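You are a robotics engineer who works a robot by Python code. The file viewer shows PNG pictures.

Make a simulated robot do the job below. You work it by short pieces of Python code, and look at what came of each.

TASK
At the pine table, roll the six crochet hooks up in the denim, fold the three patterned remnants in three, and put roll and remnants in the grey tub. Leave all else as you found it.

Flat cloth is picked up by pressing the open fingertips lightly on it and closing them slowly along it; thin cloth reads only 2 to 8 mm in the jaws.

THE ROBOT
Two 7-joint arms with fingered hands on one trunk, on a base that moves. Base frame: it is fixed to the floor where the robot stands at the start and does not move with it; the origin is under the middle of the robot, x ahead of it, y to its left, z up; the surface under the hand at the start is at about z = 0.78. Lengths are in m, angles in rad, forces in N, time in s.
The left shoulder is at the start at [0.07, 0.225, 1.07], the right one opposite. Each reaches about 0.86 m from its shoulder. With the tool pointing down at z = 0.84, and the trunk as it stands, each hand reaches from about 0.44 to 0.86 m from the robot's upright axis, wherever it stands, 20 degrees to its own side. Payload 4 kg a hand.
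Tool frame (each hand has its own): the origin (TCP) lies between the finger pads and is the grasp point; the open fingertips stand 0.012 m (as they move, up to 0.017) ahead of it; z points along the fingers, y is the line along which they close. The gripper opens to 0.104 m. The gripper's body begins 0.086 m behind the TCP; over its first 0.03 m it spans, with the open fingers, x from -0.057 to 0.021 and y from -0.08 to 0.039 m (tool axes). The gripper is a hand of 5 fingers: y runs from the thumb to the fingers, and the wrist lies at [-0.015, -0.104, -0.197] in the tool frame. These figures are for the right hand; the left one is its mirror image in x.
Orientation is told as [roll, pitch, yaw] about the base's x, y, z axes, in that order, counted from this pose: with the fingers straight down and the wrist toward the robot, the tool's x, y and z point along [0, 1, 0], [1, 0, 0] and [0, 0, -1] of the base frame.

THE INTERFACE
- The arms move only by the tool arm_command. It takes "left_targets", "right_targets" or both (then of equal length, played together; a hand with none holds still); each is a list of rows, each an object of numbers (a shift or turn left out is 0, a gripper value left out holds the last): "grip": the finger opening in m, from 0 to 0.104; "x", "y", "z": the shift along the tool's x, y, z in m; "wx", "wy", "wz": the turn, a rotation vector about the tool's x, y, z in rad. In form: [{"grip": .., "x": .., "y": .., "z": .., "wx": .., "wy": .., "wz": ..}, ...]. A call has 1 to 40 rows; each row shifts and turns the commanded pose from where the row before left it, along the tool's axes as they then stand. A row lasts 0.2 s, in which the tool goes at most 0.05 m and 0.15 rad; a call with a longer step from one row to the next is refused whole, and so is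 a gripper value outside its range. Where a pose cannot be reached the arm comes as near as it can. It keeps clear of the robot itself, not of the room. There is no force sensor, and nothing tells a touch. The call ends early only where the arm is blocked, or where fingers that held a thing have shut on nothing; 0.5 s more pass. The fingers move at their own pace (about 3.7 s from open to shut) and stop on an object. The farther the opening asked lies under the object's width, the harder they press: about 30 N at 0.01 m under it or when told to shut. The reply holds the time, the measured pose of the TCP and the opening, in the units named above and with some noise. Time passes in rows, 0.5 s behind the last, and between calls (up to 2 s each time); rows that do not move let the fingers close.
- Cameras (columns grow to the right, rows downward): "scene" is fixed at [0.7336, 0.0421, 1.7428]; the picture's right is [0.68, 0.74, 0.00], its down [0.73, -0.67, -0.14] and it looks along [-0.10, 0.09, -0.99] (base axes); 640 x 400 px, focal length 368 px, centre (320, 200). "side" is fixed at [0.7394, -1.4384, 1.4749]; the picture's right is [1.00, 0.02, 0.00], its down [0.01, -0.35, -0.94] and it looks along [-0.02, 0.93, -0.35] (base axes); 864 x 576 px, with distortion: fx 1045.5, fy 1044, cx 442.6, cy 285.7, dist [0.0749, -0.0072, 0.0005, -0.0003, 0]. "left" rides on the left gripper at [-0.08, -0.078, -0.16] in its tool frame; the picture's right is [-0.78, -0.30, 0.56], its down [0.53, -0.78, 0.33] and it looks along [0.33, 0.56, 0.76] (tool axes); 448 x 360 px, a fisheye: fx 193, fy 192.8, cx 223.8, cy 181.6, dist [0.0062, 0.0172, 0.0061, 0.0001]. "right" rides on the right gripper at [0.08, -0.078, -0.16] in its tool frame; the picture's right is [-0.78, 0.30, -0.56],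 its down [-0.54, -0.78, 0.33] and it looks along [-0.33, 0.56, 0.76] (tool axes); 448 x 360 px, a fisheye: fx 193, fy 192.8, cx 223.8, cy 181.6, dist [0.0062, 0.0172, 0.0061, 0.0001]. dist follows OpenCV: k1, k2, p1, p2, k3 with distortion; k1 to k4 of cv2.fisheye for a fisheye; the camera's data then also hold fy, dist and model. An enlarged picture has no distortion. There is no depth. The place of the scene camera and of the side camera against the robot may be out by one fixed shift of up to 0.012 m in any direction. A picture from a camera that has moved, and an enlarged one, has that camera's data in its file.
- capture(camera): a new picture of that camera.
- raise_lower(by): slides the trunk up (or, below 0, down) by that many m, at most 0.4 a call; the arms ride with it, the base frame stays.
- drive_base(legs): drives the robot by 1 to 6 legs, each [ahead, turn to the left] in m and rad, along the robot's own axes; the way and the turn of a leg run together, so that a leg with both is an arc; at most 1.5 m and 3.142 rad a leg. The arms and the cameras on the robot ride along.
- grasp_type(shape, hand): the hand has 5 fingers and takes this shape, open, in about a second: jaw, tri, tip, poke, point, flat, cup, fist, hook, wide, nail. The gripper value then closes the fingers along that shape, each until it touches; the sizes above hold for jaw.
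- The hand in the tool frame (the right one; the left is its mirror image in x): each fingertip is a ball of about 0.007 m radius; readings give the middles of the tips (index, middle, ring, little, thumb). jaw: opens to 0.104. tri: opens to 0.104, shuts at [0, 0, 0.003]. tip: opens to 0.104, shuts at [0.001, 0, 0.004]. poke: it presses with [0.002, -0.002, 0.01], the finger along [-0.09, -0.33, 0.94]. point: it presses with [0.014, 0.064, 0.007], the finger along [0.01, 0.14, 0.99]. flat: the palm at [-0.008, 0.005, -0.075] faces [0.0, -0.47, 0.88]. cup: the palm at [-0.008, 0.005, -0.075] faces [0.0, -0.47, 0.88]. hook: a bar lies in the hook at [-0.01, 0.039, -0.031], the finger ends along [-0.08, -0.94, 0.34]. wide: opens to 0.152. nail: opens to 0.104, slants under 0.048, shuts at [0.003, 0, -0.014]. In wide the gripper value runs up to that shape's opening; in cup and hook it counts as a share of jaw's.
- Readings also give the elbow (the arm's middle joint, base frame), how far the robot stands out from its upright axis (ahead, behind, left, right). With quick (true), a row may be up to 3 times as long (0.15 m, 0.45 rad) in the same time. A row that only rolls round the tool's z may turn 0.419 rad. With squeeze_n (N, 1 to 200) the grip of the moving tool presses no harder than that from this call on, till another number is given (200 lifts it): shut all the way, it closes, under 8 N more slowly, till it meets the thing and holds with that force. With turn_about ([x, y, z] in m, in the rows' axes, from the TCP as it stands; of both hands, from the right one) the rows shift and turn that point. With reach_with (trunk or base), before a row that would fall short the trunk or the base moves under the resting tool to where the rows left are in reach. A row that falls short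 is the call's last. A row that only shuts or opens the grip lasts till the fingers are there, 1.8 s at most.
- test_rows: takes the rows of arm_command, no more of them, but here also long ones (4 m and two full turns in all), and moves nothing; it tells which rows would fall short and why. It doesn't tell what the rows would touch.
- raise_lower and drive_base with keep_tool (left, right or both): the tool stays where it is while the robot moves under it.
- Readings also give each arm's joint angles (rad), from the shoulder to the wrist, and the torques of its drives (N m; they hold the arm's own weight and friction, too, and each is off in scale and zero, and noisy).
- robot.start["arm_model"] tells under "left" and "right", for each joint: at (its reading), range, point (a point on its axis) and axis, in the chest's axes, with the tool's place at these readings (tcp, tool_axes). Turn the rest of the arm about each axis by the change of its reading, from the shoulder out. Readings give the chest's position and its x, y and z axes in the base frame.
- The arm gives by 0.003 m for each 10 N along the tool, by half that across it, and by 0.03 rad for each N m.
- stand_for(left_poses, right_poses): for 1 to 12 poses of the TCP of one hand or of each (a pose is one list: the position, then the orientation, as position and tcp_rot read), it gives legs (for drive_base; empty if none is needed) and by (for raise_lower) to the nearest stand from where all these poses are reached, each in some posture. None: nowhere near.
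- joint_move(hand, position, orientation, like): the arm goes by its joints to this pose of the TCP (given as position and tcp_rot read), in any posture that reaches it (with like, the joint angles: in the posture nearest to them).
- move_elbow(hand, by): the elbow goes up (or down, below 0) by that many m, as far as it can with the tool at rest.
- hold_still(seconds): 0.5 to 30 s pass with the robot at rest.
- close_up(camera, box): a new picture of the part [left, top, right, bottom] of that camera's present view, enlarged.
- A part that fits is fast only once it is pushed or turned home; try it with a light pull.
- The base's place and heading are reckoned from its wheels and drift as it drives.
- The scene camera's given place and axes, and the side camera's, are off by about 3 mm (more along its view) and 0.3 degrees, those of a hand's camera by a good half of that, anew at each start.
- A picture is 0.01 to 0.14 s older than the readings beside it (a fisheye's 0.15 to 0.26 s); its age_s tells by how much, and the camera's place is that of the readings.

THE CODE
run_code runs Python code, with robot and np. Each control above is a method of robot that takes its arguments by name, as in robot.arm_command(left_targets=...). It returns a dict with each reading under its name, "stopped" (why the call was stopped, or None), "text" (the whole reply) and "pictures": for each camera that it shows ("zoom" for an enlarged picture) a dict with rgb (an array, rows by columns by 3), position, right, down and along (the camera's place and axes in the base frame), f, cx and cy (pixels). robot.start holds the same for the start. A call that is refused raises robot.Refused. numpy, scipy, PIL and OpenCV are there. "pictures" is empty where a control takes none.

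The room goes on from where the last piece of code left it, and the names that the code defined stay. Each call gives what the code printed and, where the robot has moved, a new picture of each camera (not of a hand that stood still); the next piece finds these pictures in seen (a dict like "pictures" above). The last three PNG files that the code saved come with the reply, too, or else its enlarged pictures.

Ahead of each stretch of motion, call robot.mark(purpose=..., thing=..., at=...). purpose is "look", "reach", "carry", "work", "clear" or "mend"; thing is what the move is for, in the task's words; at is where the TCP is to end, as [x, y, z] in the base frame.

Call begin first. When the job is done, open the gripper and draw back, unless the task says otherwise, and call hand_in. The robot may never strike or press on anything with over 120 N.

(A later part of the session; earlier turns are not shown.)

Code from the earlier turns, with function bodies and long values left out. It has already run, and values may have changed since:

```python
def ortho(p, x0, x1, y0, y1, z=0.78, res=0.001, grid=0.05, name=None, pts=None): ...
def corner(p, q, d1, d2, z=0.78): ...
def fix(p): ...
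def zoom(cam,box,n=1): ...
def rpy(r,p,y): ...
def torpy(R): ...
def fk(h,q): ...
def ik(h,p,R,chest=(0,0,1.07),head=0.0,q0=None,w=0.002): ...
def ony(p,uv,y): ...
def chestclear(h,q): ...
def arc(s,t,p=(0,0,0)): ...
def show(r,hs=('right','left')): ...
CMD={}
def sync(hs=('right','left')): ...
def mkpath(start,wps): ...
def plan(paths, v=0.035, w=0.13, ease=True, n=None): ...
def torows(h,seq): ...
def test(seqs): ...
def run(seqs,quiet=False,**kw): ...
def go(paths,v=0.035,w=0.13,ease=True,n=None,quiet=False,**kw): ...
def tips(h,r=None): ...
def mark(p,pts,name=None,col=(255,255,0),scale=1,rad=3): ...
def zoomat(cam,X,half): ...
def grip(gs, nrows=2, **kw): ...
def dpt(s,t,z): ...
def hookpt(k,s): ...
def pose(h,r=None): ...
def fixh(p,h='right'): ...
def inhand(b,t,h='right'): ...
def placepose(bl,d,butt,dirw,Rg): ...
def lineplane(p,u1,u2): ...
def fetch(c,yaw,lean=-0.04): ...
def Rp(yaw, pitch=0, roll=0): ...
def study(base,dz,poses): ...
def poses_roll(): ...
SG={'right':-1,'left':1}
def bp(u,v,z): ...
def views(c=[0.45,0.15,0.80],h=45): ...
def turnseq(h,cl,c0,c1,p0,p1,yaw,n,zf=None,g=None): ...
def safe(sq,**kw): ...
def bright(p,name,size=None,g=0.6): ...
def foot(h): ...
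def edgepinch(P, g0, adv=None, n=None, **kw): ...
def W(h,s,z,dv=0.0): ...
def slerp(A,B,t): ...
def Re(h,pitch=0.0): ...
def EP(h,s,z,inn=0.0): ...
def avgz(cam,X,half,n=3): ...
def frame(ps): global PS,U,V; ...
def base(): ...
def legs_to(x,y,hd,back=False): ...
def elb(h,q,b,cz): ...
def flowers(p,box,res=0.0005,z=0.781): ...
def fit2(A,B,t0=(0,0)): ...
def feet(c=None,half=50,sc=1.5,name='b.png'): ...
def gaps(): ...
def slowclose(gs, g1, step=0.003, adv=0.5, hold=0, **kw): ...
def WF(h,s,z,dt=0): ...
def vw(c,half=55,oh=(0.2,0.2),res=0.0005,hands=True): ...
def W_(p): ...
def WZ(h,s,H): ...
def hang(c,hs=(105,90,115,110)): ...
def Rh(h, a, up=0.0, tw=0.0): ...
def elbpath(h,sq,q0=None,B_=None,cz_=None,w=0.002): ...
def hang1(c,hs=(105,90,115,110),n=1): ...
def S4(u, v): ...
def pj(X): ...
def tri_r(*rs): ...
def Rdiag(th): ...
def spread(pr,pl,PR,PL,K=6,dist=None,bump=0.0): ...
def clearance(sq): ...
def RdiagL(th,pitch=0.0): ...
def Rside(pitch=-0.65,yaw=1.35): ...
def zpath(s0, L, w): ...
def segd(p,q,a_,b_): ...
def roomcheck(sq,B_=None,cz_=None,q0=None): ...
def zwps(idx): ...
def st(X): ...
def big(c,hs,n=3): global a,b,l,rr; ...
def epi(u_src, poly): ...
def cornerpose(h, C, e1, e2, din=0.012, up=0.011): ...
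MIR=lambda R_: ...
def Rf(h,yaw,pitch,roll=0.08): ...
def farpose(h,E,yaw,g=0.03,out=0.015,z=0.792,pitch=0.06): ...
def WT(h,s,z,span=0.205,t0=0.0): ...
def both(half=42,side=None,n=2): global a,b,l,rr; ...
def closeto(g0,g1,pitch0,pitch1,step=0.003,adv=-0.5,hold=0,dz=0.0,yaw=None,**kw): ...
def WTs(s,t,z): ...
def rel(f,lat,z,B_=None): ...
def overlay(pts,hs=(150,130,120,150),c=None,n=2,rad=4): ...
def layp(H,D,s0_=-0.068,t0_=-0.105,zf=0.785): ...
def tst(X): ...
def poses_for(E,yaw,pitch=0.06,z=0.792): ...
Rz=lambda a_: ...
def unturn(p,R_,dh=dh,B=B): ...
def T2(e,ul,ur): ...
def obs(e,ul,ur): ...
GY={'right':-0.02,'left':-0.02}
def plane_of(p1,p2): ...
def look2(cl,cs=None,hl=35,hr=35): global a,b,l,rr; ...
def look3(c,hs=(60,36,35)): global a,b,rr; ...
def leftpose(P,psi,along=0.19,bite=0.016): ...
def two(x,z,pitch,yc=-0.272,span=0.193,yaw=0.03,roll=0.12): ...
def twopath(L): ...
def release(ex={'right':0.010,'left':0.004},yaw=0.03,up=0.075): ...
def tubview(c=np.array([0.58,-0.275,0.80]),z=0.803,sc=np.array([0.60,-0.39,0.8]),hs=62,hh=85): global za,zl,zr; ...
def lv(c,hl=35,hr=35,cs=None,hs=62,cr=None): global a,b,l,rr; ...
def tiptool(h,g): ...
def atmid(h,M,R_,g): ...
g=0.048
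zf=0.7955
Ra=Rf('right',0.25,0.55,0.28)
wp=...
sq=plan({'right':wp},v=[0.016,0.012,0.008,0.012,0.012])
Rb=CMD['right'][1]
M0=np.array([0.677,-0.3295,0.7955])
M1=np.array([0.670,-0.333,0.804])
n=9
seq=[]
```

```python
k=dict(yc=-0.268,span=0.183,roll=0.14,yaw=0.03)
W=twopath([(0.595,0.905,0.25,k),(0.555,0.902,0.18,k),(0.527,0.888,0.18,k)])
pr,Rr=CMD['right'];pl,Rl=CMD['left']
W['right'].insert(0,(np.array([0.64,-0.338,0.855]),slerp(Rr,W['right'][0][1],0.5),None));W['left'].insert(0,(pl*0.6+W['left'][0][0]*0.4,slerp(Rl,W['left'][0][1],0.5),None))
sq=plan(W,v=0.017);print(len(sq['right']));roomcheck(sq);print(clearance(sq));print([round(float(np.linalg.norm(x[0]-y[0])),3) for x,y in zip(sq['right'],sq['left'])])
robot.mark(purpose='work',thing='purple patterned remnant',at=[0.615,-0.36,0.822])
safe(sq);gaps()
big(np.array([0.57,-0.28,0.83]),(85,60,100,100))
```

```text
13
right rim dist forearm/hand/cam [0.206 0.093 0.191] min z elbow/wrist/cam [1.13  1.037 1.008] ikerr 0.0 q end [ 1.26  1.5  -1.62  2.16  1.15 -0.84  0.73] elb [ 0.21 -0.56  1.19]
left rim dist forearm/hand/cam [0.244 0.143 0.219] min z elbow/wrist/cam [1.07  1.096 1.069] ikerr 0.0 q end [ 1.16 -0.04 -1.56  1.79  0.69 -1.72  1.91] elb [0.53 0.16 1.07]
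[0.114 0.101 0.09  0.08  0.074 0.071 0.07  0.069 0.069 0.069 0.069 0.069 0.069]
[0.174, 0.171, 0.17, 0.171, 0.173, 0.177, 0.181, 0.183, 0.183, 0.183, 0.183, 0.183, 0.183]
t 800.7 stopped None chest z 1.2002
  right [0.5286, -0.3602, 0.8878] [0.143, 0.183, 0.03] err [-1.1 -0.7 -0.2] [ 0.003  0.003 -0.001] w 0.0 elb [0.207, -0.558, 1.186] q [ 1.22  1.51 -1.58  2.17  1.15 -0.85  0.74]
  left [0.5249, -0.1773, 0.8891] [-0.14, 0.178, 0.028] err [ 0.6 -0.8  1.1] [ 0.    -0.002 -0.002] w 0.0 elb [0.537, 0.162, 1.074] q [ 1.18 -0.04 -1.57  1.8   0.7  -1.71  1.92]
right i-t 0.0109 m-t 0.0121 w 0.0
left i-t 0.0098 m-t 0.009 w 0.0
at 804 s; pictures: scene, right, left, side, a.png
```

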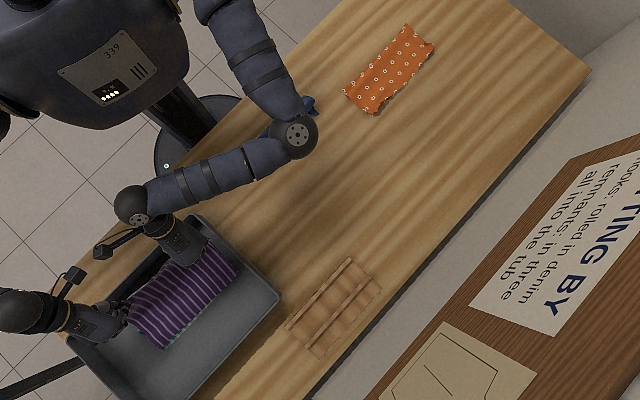

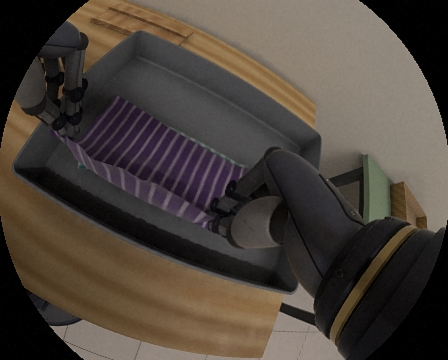

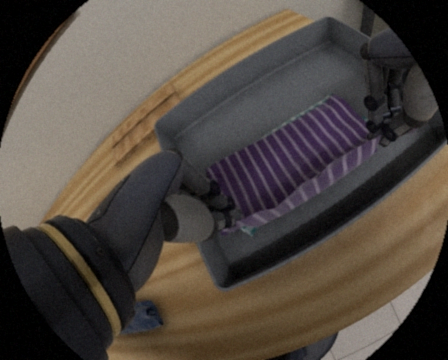

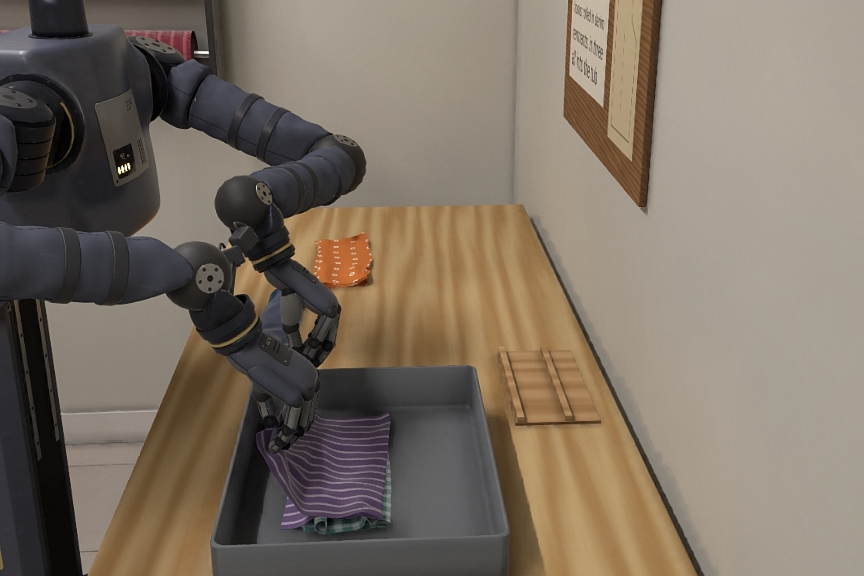

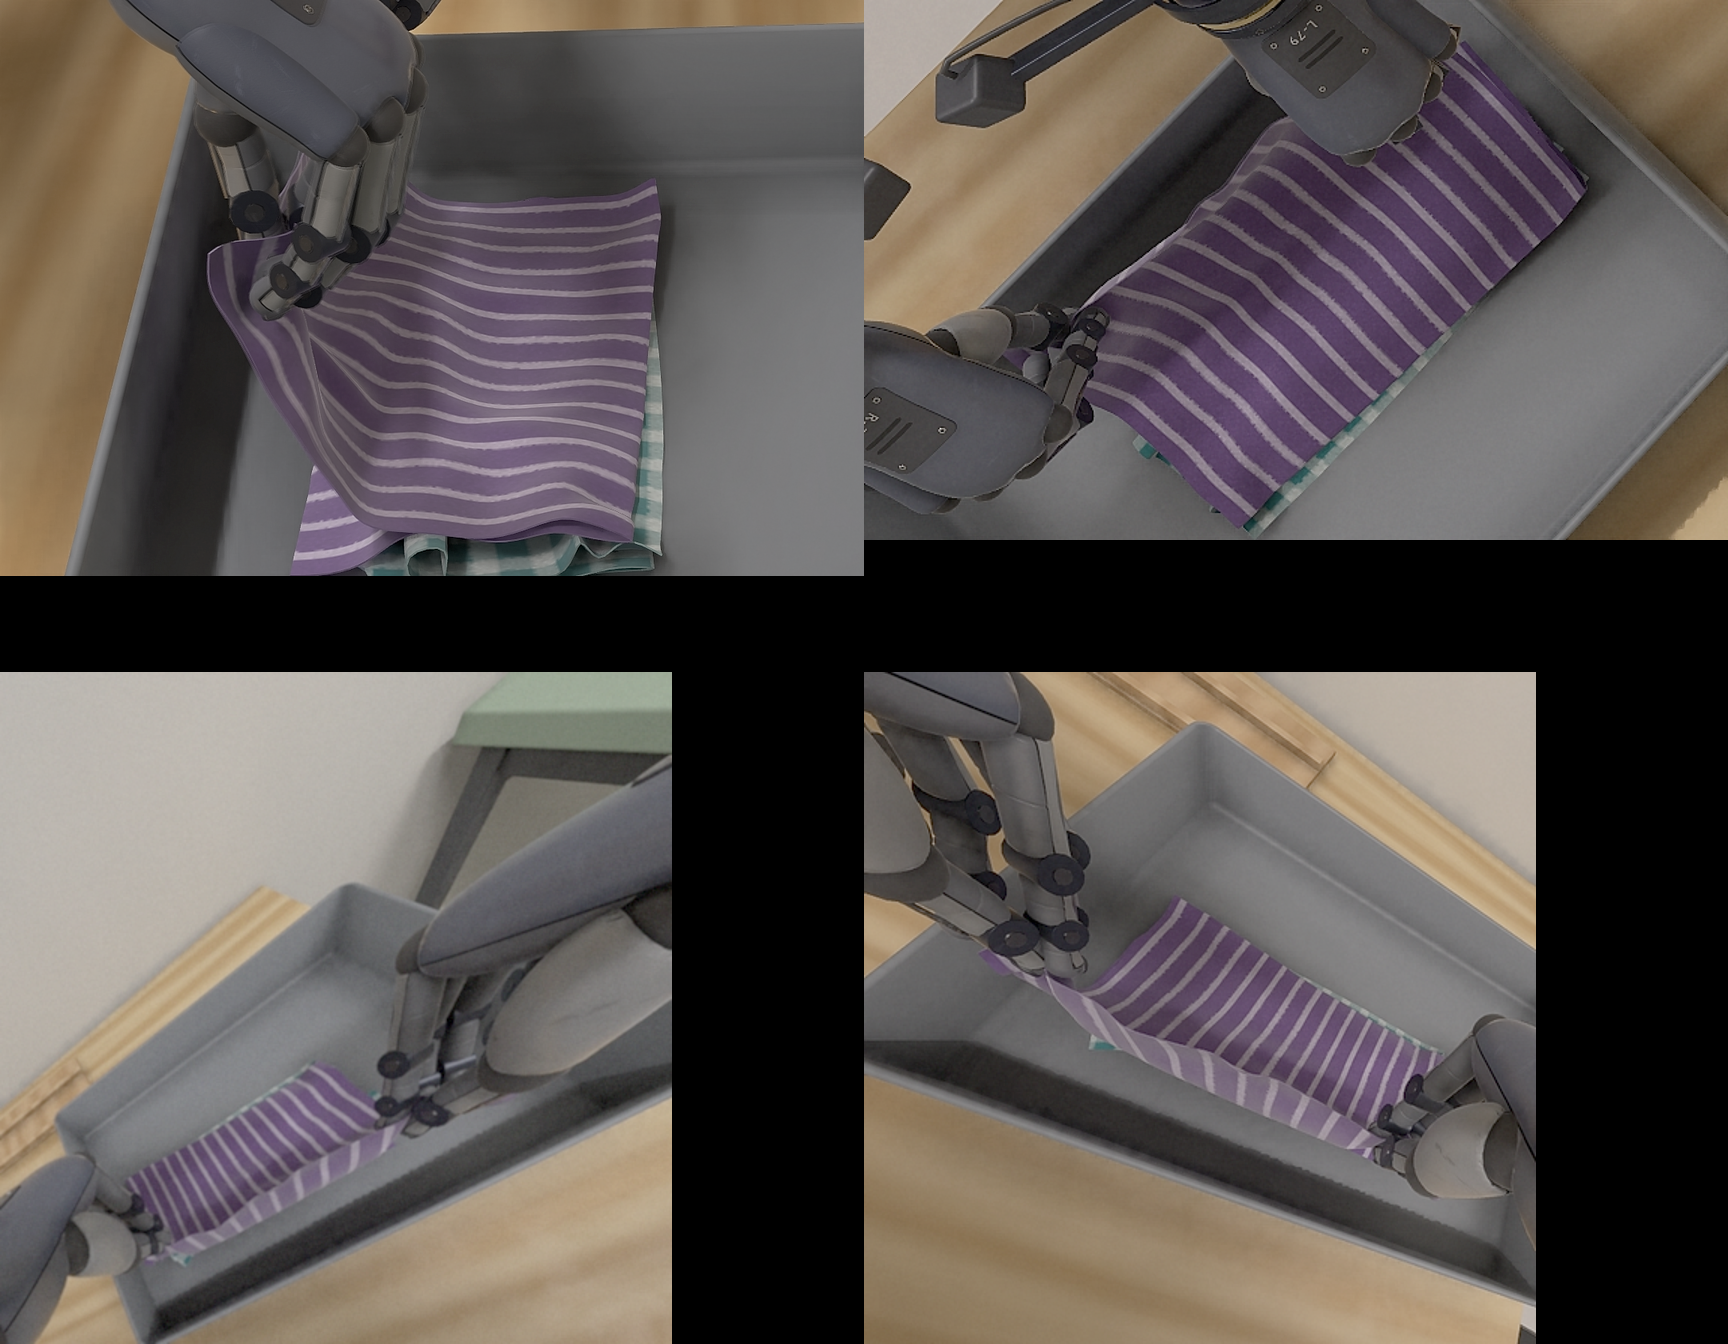

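```python
W=twopath([(0.520,0.872,0.2,k),(0.526,0.860,0.25,k),(0.556,0.851,0.4,k),(0.586,0.838,0.52,k)])
sq=plan(W,v=0.013);print(len(sq['right']));roomcheck(sq)
safe(sq)
tubview(z=0.805,sc=np.array([0.59,-0.37,0.81]))
```

```text
9
right rim dist forearm/hand/cam [0.222 0.123 0.195] min z elbow/wrist/cam [1.149 1.057 1.024] ikerr 0.0 q end [ 1.25  1.11 -1.59  1.67  1.44 -1.12  0.53] elb [ 0.33 -0.53  1.15]
left rim dist forearm/hand/cam [0.207 0.095 0.196] min z elbow/wrist/cam [1.057 1.057 1.024] ikerr 0.0 q end [ 1.11 -0.01 -1.44  1.38  0.98 -1.48  1.55] elb [0.53 0.17 1.06]
t 805.8 stopped None chest z 1.1993
  right [0.5876, -0.3594, 0.8378] [0.14, 0.517, 0.031] err [-1.1  0.1 -0.2] [ 0.    -0.003  0.001] w 0.0 elb [0.327, -0.529, 1.154] q [ 1.29  1.12 -1.64  1.69  1.45 -1.1   0.55]
  left [0.5834, -0.1771, 0.8391] [-0.143, 0.517, 0.03] err [ 0.1 -0.6  1.1] [-0.003 -0.003  0.001] w 0.0 elb [0.531, 0.172, 1.057] q [ 1.12 -0.01 -1.44  1.39  0.98 -1.48  1.56]
at 812 s; pictures: scene, right, left, side, a.png, b.png
```

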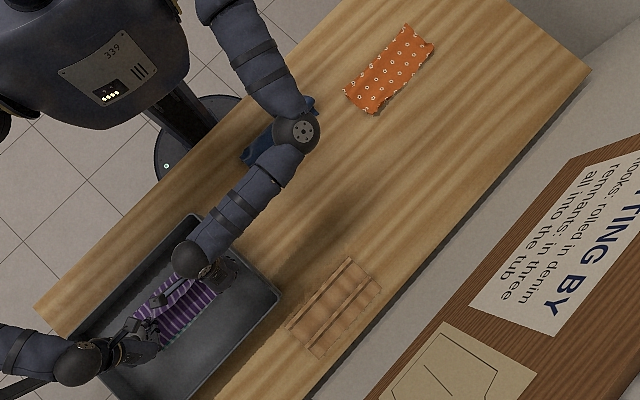

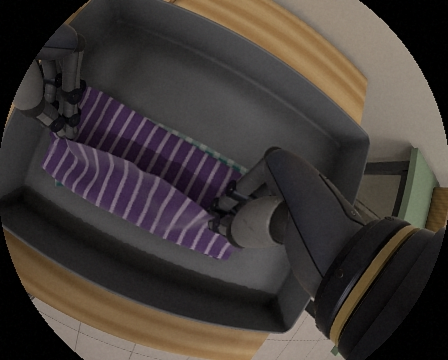

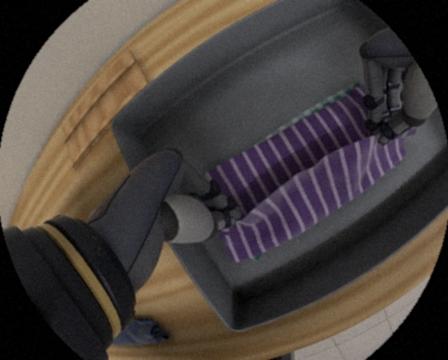

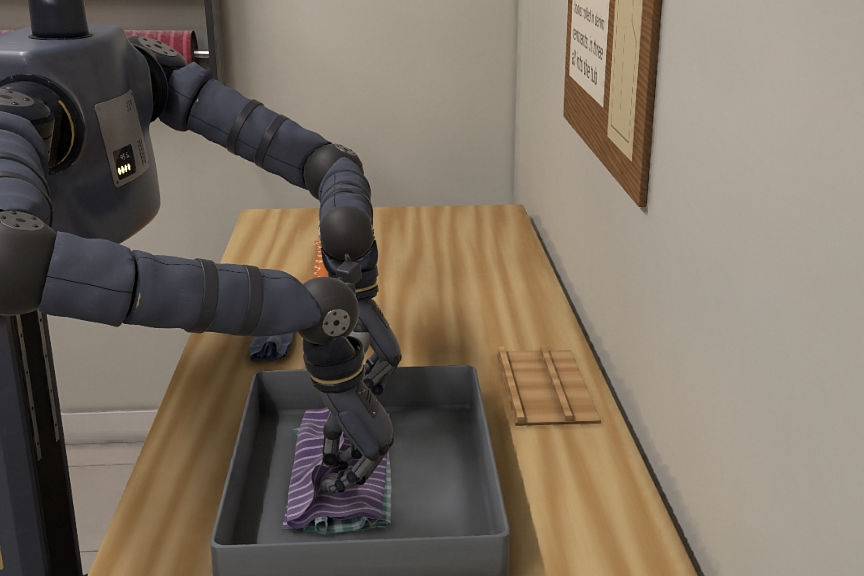

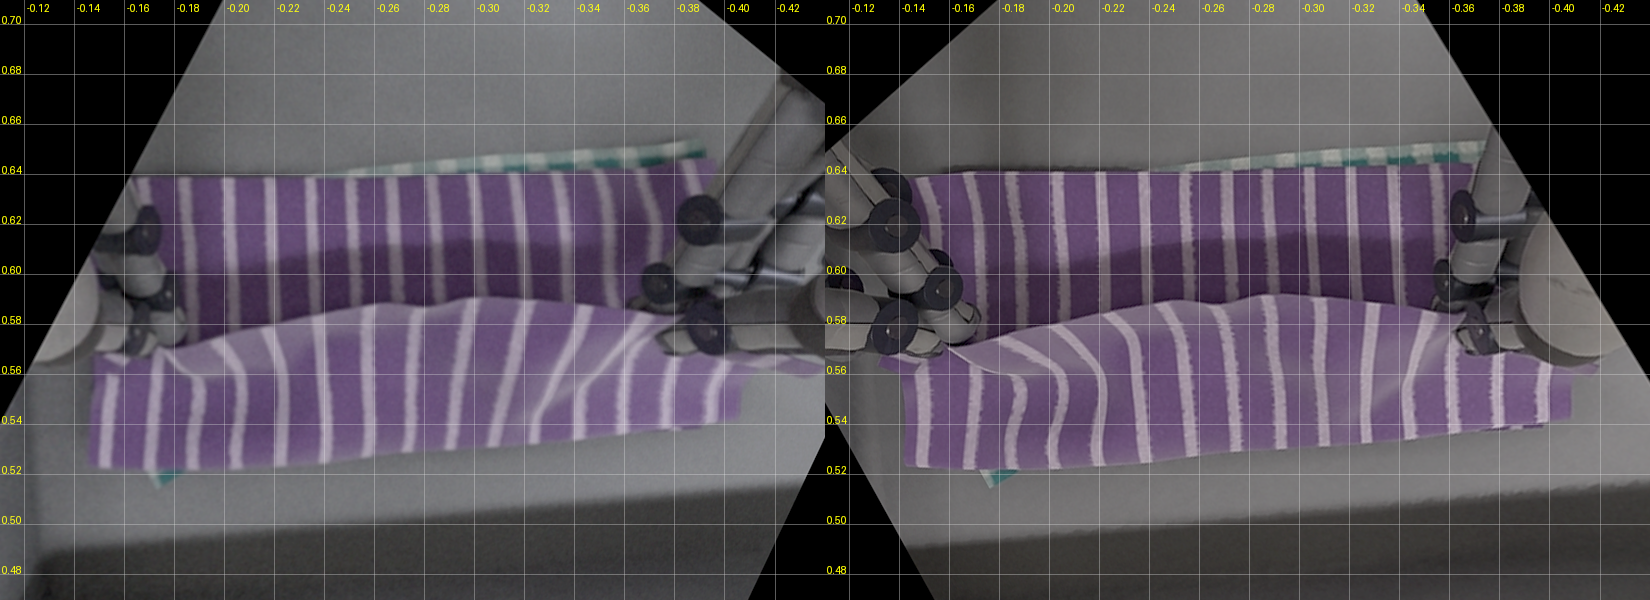

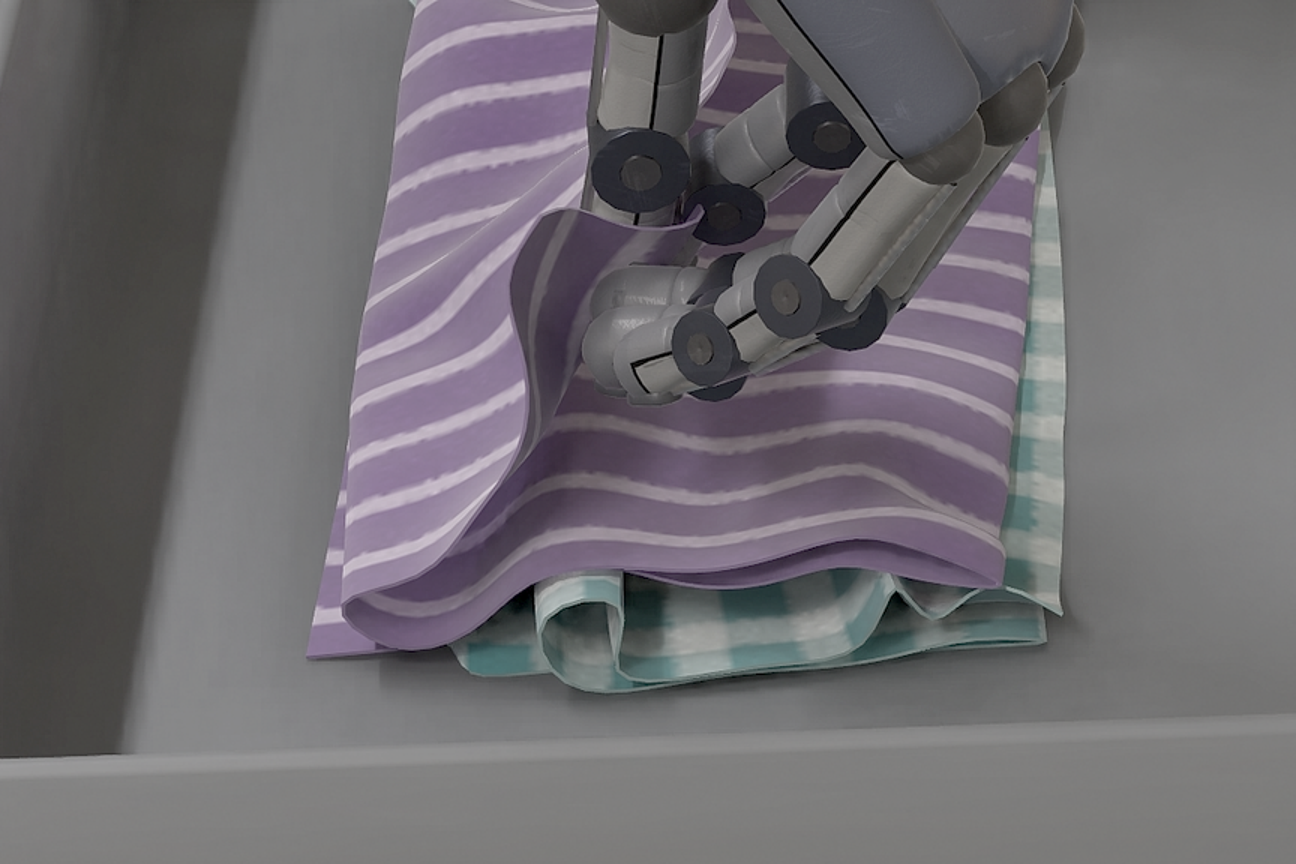

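```python
import inspect
k=dict(yc=-0.268,span=0.183,roll=0.14,yaw=0.03)
robot.mark(purpose="work",thing="purple remnant",at=[0.62,-0.36,0.826])
safe(plan(twopath([(0.607,0.830,0.58,k),(0.618,0.826,0.6,k)]),v=0.012))
tubview()
```

```text
t 813.7 stopped None chest z 1.1993
  right [0.6198, -0.3596, 0.826] [0.138, 0.597, 0.03] err [-0.9 -0.1  0. ] [-0.002 -0.003  0.001] w 0.0 elb [0.368, -0.506, 1.142] q [ 1.29  0.98 -1.64  1.47  1.52 -1.17  0.45]
  left [0.6153, -0.1772, 0.8275] [-0.145, 0.599, 0.026] err [ 0.  -0.7  1.5] [-0.004 -0.001 -0.001] w 0.0 elb [0.535, 0.159, 1.0699] q [ 1.16 -0.04 -1.47  1.18  1.12 -1.4   1.41]
at 820 s; pictures: scene, right, left, side, a.png, b.png
```

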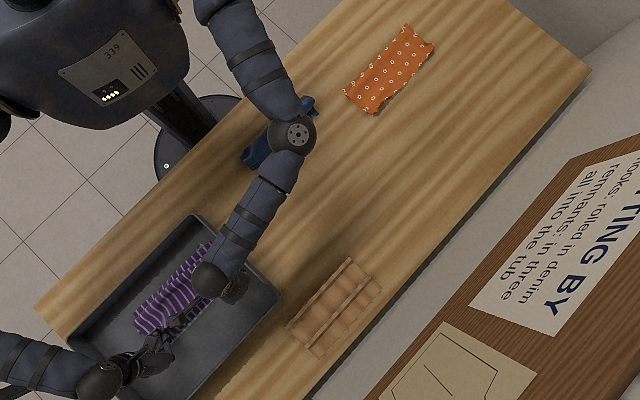

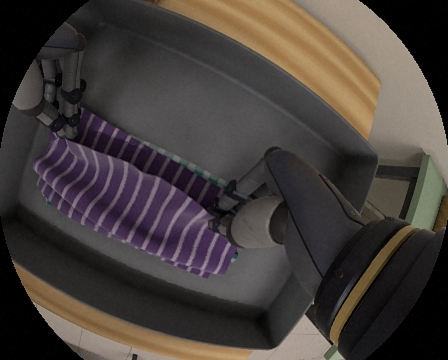

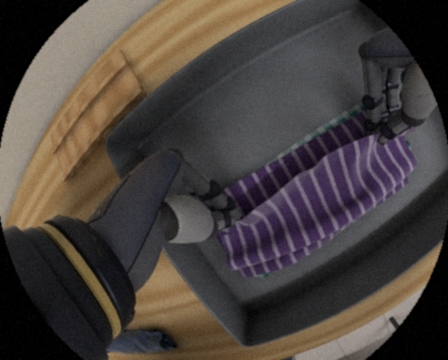

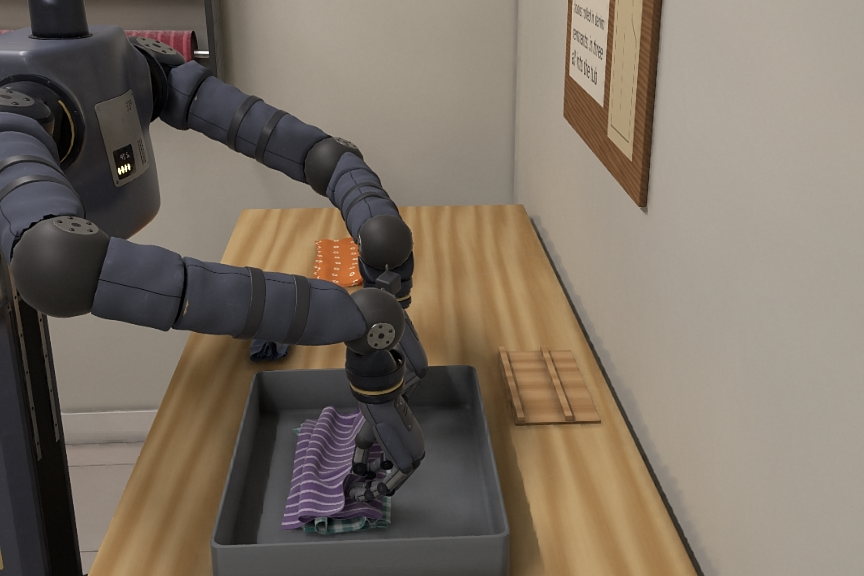

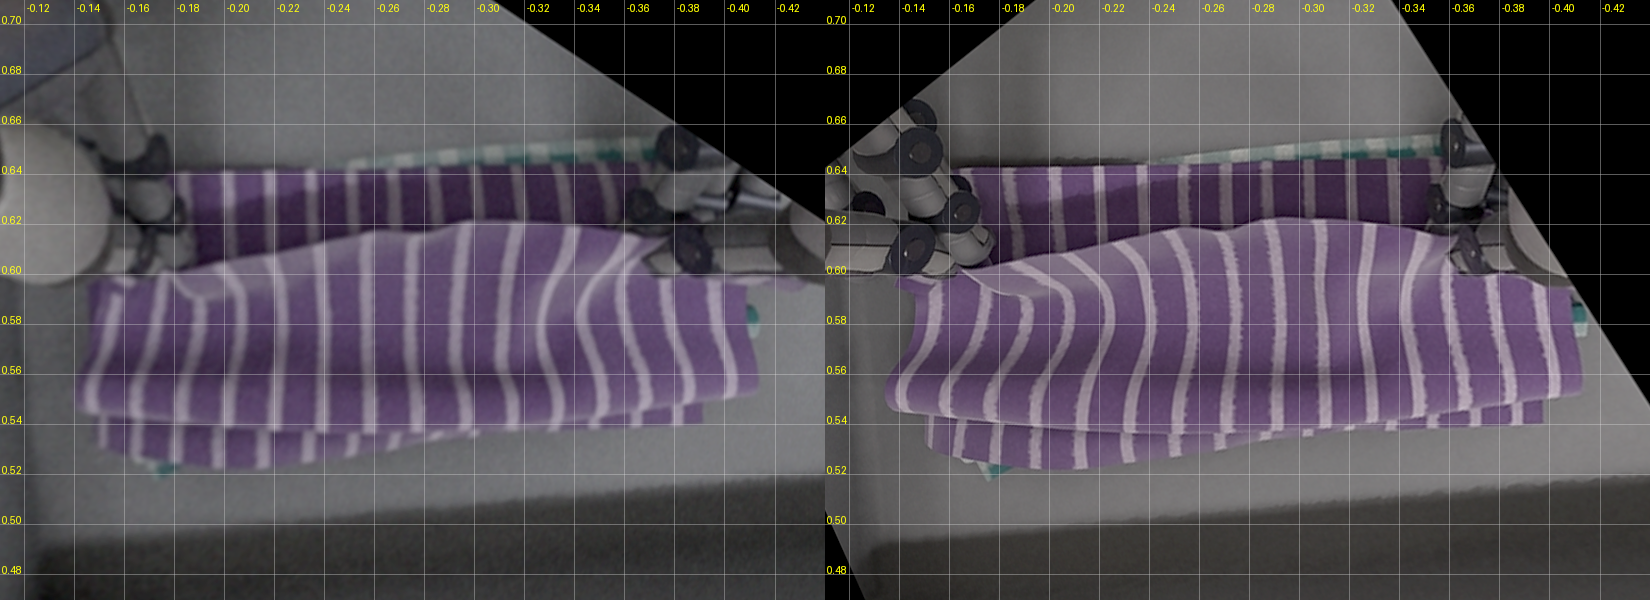

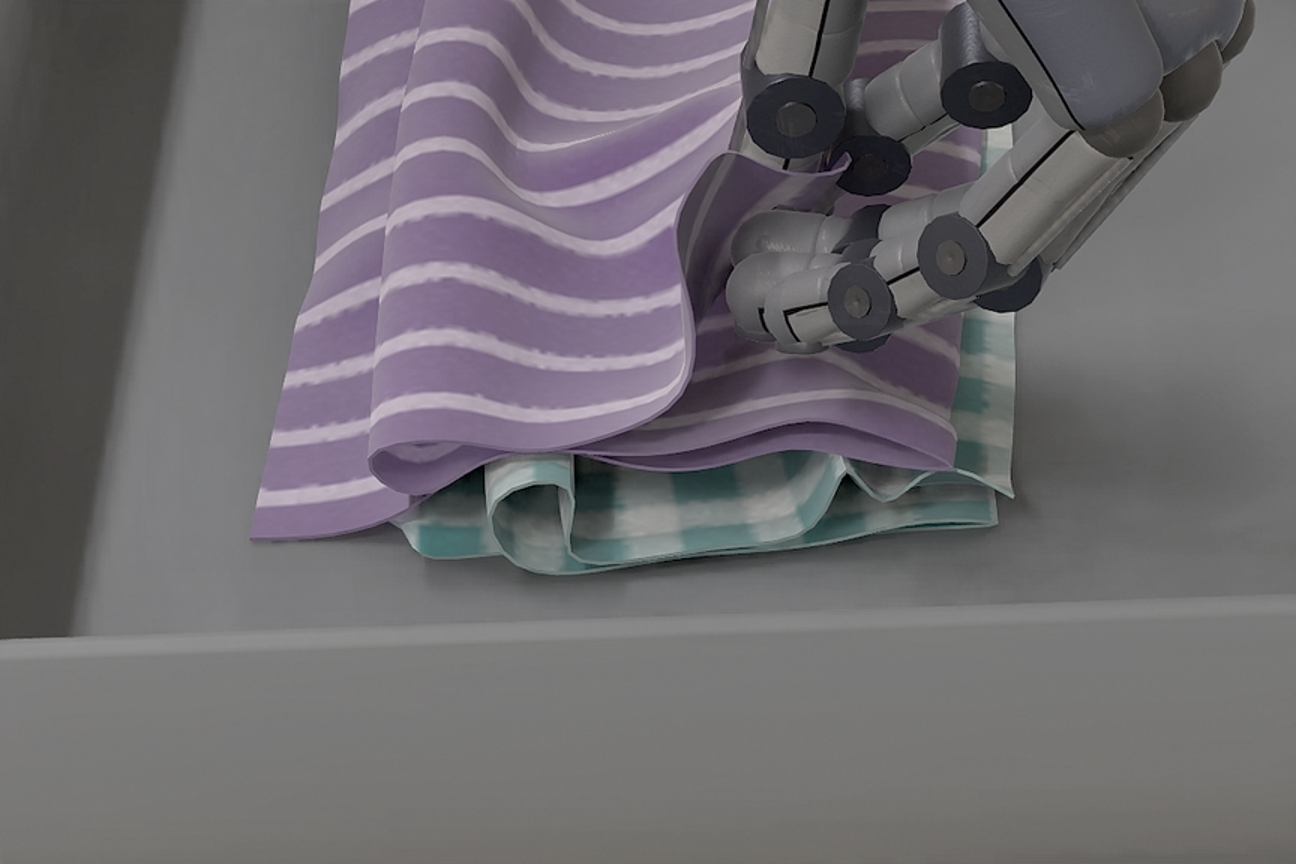

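```python
robot.mark(purpose="clear",thing="purple remnant",at=[0.67,-0.36,0.90])
safe(release(ex={'right':0.001,'left':0.001}))
tubview()
```

```text
t 823.7 stopped None chest z 1.2007
  right [0.6675, -0.3579, 0.9015] [0.136, 0.595, 0.028] err [-1.2  0.1  0.5] [-0.003 -0.005  0.   ] w 0.0287 elb [0.397, -0.49, 1.169] q [ 1.43  0.89 -1.6   1.33  1.6  -1.33  0.4 ]
  left [0.6638, -0.1755, 0.9031] [-0.145, 0.597, 0.028] err [ 0.6 -0.4  2.1] [-0.004 -0.003  0.001] w 0.0319 elb [0.553, 0.149, 1.135] q [ 1.36 -0.07 -1.5   1.04  1.34 -1.42  1.31]
at 824 s; pictures: scene, right, left, side, a.png, b.png
```

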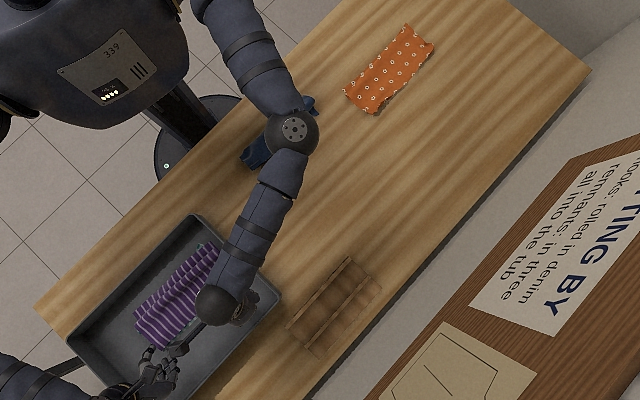

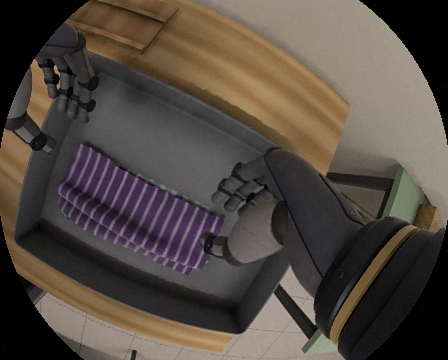

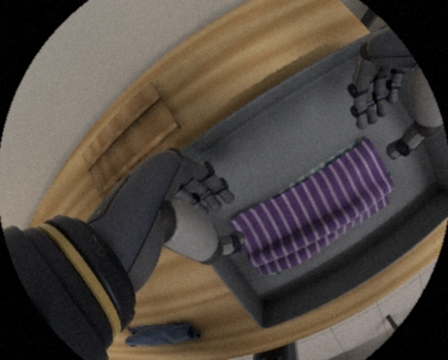

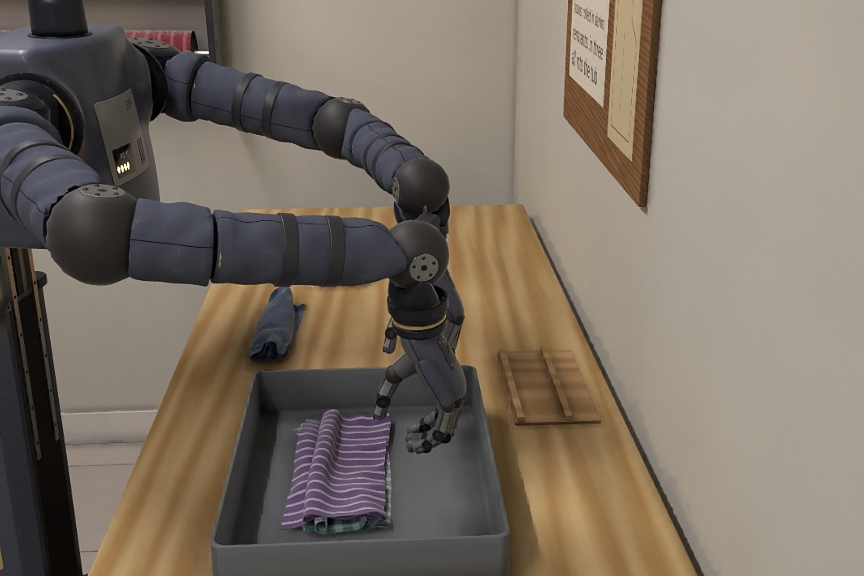

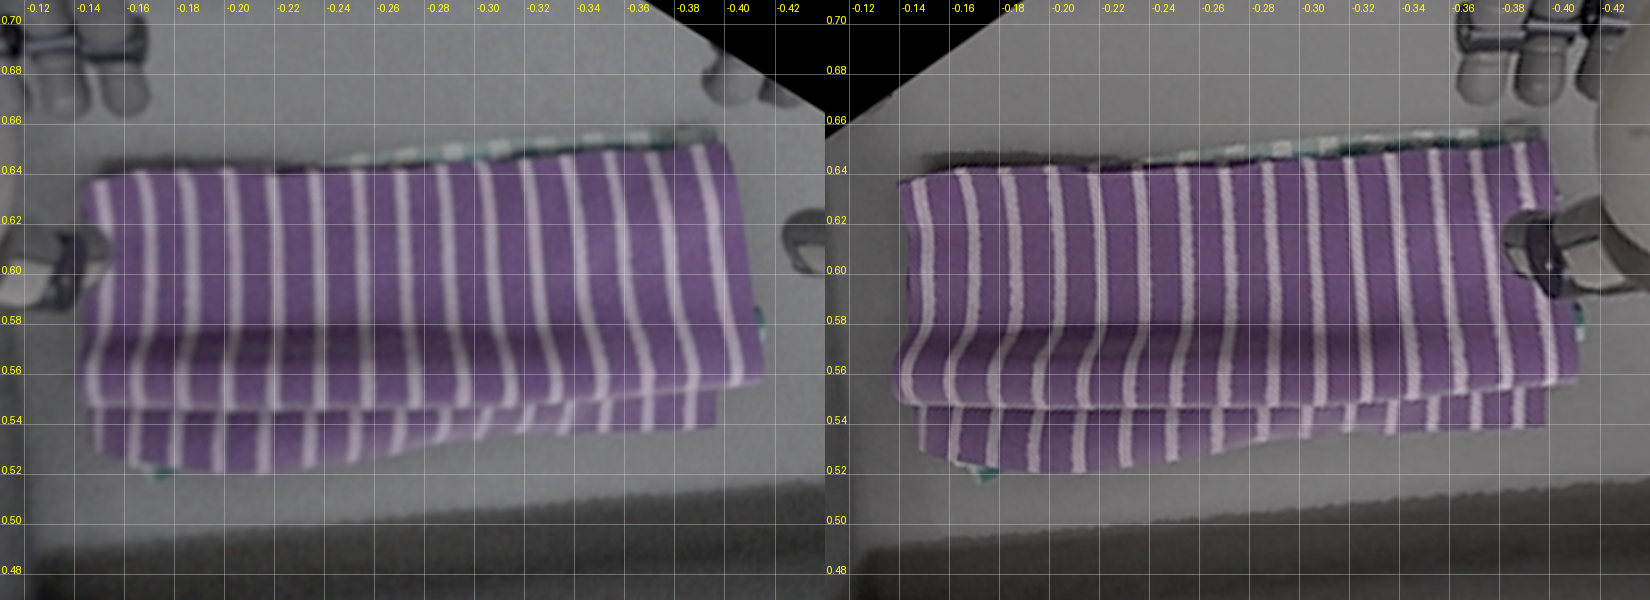

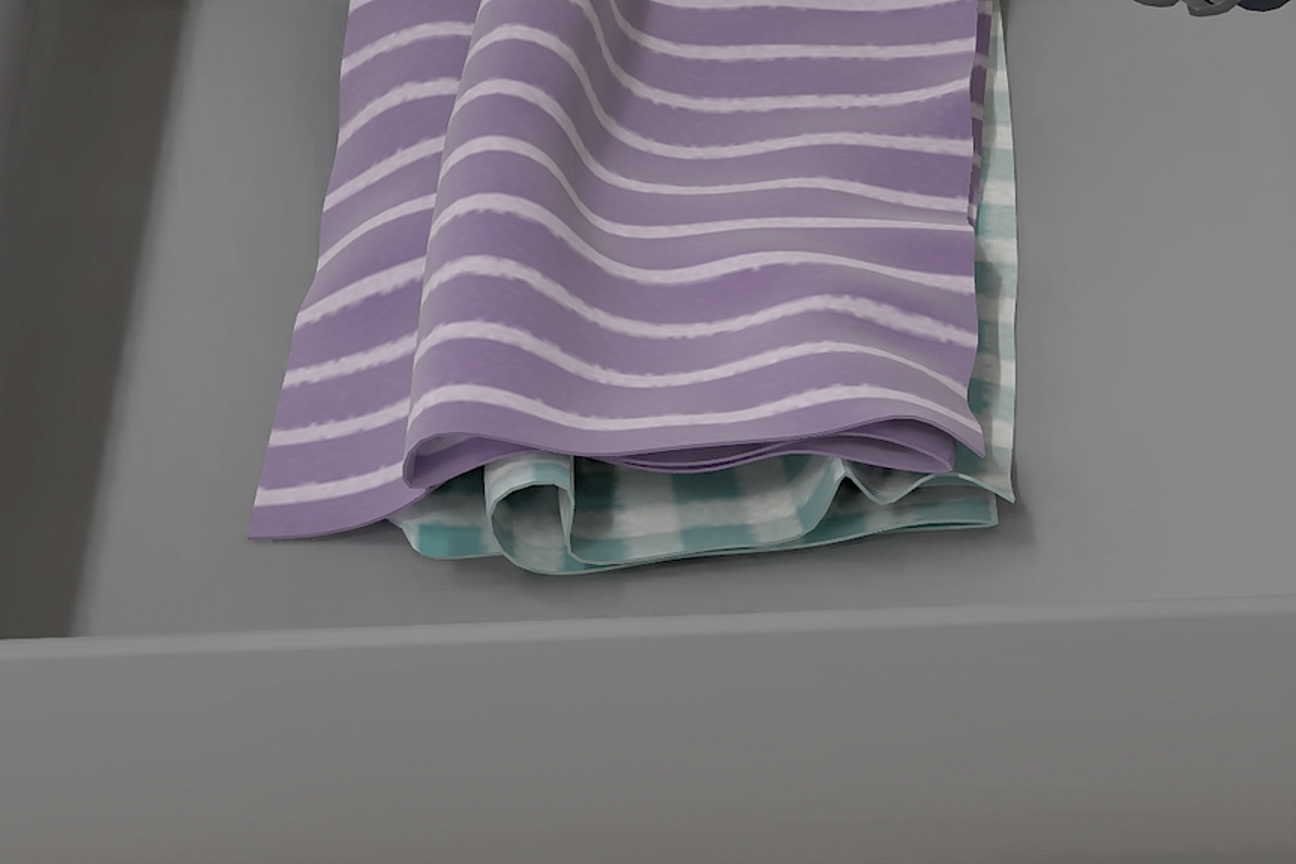

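```python
c=np.array([0.50,0.50,0.79])
a=W_(avgz('side',np.array([0.50,0.45,0.795]),55,5));b=W_(avgz('scene',c,55,5))
I=ortho(b,0.38,0.64,0.33,0.71,z=0.788,res=0.0004,grid=0.02)
bright(a,None,(1296,864),0.8).save('a.png');I.save('b.png')
print(GY,base())
```

```text
{'right': -0.02, 'left': -0.02} [ 0.1462  0.0039 -0.089 ]
at 824 s; pictures: a.png, b.png
```

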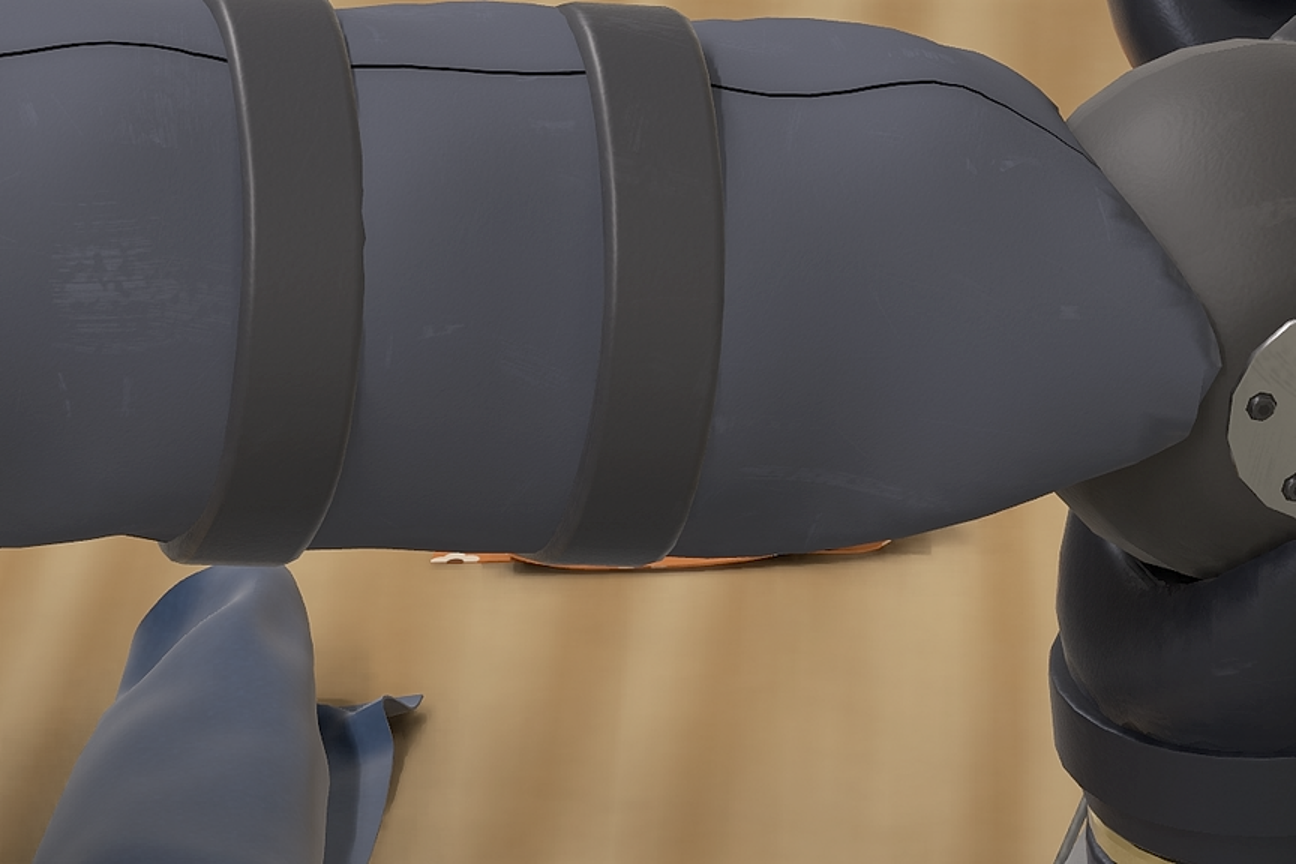

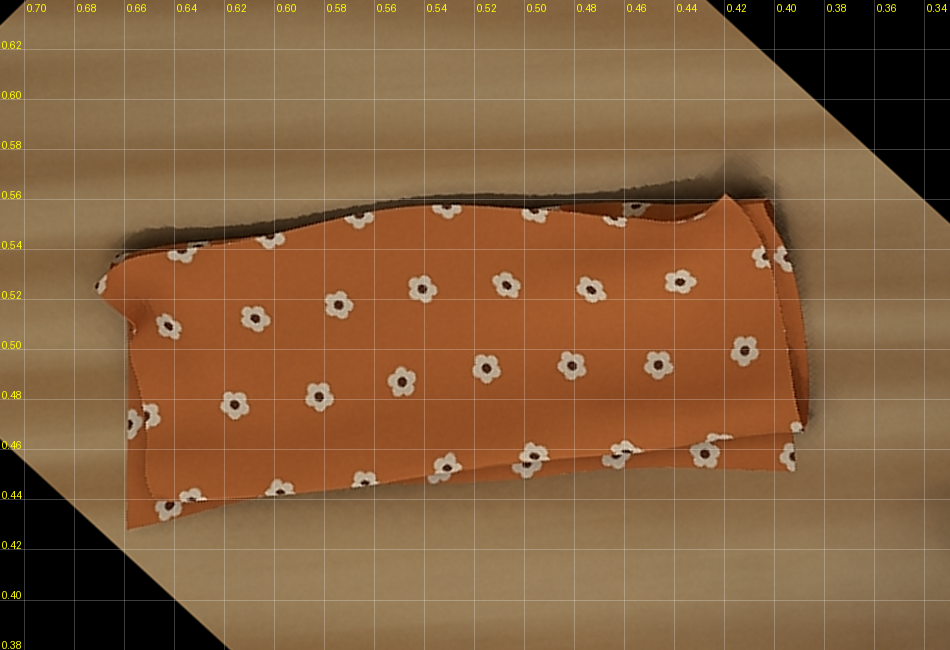

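```python
ER=np.array([0.553,0.428]);EL=np.array([0.539,0.622])
P={'right':farpose('right',ER,0.02,g=0.03,out=0.016,z=0.7895,pitch=-0.01),'left':farpose('left',EL,0.16,g=0.03,out=0.016,z=0.7895,pitch=-0.01)}
B=base()
for hd in (0.5,0.6,0.7,0.8):
  for dz in (0.05,0.13):
    print(hd,dz)
    study((B[0],B[1],hd),dz,{h:[('g',P[h][0],P[h][1]),('up',P[h][0]+[-0.03,0,0.17],Rf(h,0.1,0.15,0.12))] for h in SG})
```

```text
0.5 0.05
   right g [ 1.24 -0.35 -1.59  0.97  0.61 -1.58  1.87] err 0.0 0.0 clear 0.22 elbz 1.02
   right up [ 1.48 -0.3  -1.3   1.14  0.84 -1.8   1.74] err 0.0 0.0 clear 0.24 elbz 1.1
   left g [ 0.78  0.87 -0.7   1.31  1.23 -1.   -0.15] err 0.0 0.0 clear 0.32 elbz 0.97
   left up [ 1.15  0.9  -0.7   1.31  1.34 -1.52 -0.11] err 0.0 0.0 clear 0.34 elbz 1.05
0.5 0.13
   right g [ 1.05 -0.35 -1.57  0.86  0.41 -1.44  1.86] err 0.005 0.03 clear 0.19 elbz 1.05
   right up [ 1.28 -0.3  -1.31  1.15  0.65 -1.74  1.73] err 0.0 0.0 clear 0.23 elbz 1.12
   left g [ 0.7   0.78 -0.72  1.16  1.23 -0.85 -0.27] err 0.0 0.0 clear 0.31 elbz 1.02
   left up [ 0.99  0.91 -0.71  1.32  1.32 -1.36 -0.15] err 0.0 0.0 clear 0.34 elbz 1.1
0.6 0.05
   right g [ 1.23 -0.2  -1.57  1.11  0.6  -1.65  1.93] err 0.0 0.0 clear 0.23 elbz 1.02
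   right up [ 1.46 -0.17 -1.28  1.27  0.85 -1.86  1.8 ] err 0.0 0.0 clear 0.25 elbz 1.09
   left g [ 0.89  0.7  -0.76  1.2   1.19 -1.03 -0.2 ] err 0.0 0.0 clear 0.3 elbz 0.97
   left up [ 1.23  0.73 -0.76  1.21  1.3  -1.52 -0.15] err 0.0 0.0 clear 0.33 elbz 1.05
0.6 0.13
   right g [ 1.1  -0.25 -1.63  0.93  0.51 -1.49  1.95] err 0.0 0.0 clear 0.21 elbz 1.06
   right up [ 1.33 -0.15 -1.37  1.27  0.76 -1.76  1.84] err 0.0 0.0 clear 0.24 elbz 1.13
   left g [ 0.81  0.63 -0.77  1.04  1.2  -0.88 -0.33] err 0.0 0.0 clear 0.29 elbz 1.02
   left up [ 1.08  0.74 -0.77  1.21  1.28 -1.38 -0.19] err 0.0 0.0 clear 0.32 elbz 1.09
0.7 0.05
   right g [ 1.23 -0.06 -1.54  1.24  0.6  -1.71  1.99] err 0.0 0.0 clear 0.24 elbz 1.01
   right up [ 1.45 -0.04 -1.26  1.39  0.86 -1.92  1.86] err 0.0 0.0 clear 0.26 elbz 1.09
   left g [ 0.97  0.54 -0.8   1.08  1.16 -1.04 -0.26] err 0.0 0.0 clear 0.28 elbz 0.97
   left up [ 1.3   0.56 -0.8   1.08  1.26 -1.51 -0.2 ] err 0.0 0.0 clear 0.31 elbz 1.06
0.7 0.13
   right g [ 1.1  -0.11 -1.6   1.08  0.5  -1.56  2.01] err 0.0 0.0 clear 0.22 elbz 1.05
   right up [ 1.31 -0.02 -1.35  1.39  0.76 -1.81  1.9 ] err 0.0 0.0 clear 0.25 elbz 1.12
   left g [ 0.9   0.46 -0.8   0.89  1.18 -0.9  -0.41] err 0.0 0.0 clear 0.27 elbz 1.02
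   left up [ 1.16  0.57 -0.81  1.08  1.24 -1.38 -0.24] err 0.0 0.0 clear 0.3 elbz 1.1
0.8 0.05
   right g [ 1.21  0.08 -1.51  1.36  0.6  -1.77  2.04] err 0.0 0.0 clear 0.25 elbz 1.0
   right up [ 1.44  0.1  -1.26  1.5   0.89 -1.96  1.93] err 0.0 0.0 clear 0.27 elbz 1.08
   left g [ 1.04  0.37 -0.83  0.92  1.15 -1.04 -0.34] err 0.0 0.0 clear 0.27 elbz 0.97
   left up [ 1.36  0.38 -0.83  0.92  1.24 -1.5  -0.27] err 0.0 0.0 clear 0.29 elbz 1.07
0.8 0.13
   right g [ 1.09  0.04 -1.57  1.21  0.5  -1.62  2.06] err 0.0 0.0 clear 0.23 elbz 1.05
   right up [ 1.3   0.12 -1.32  1.51  0.77 -1.86  1.95] err 0.0 0.0 clear 0.26 elbz 1.12
   left g [ 0.98  0.28 -0.81  0.7   1.17 -0.9  -0.52] err 0.0 0.0 clear 0.25 elbz 1.03
   left up [ 1.22  0.39 -0.83  0.92  1.2  -1.38 -0.31] err 0.0 0.0 clear 0.29 elbz 1.11
at 824 s; pictures: none, as the robot has not moved
```

```python
robot.mark(purpose="reach",thing="orange remnant",at=[0.547,0.428,0.79])
r=robot.drive_base(legs=[[0.0,0.74]]);show(r);sync()
print(base())
c=np.array([0.50,0.50,0.79])
a=W_(avgz('side',np.array([0.51,0.40,0.79]),32,5))
bright(a,None,(1296,864),0.8).save('a.png')
```

```text
t 826.2 stopped None base [0.1434, 0.0024, 0.666] chest [0.1481, 0.0015, 1.2007]
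  right [0.7739, 0.0947, 0.9011] [0.138, 0.595, 0.784] w 0.0287 q [1.429, 0.887, -1.599, 1.332, 1.604, -1.33, 0.396] elb [0.666, -0.185, 1.169]
  left [0.6458, 0.2252, 0.9026] [-0.145, 0.597, 0.782] w 0.0319 q [1.361, -0.072, -1.496, 1.042, 1.335, -1.415, 1.307] elb [0.342, 0.387, 1.134]
[0.1434 0.0024 0.666 ]
at 826 s; pictures: scene, right, left, side, a.png
```

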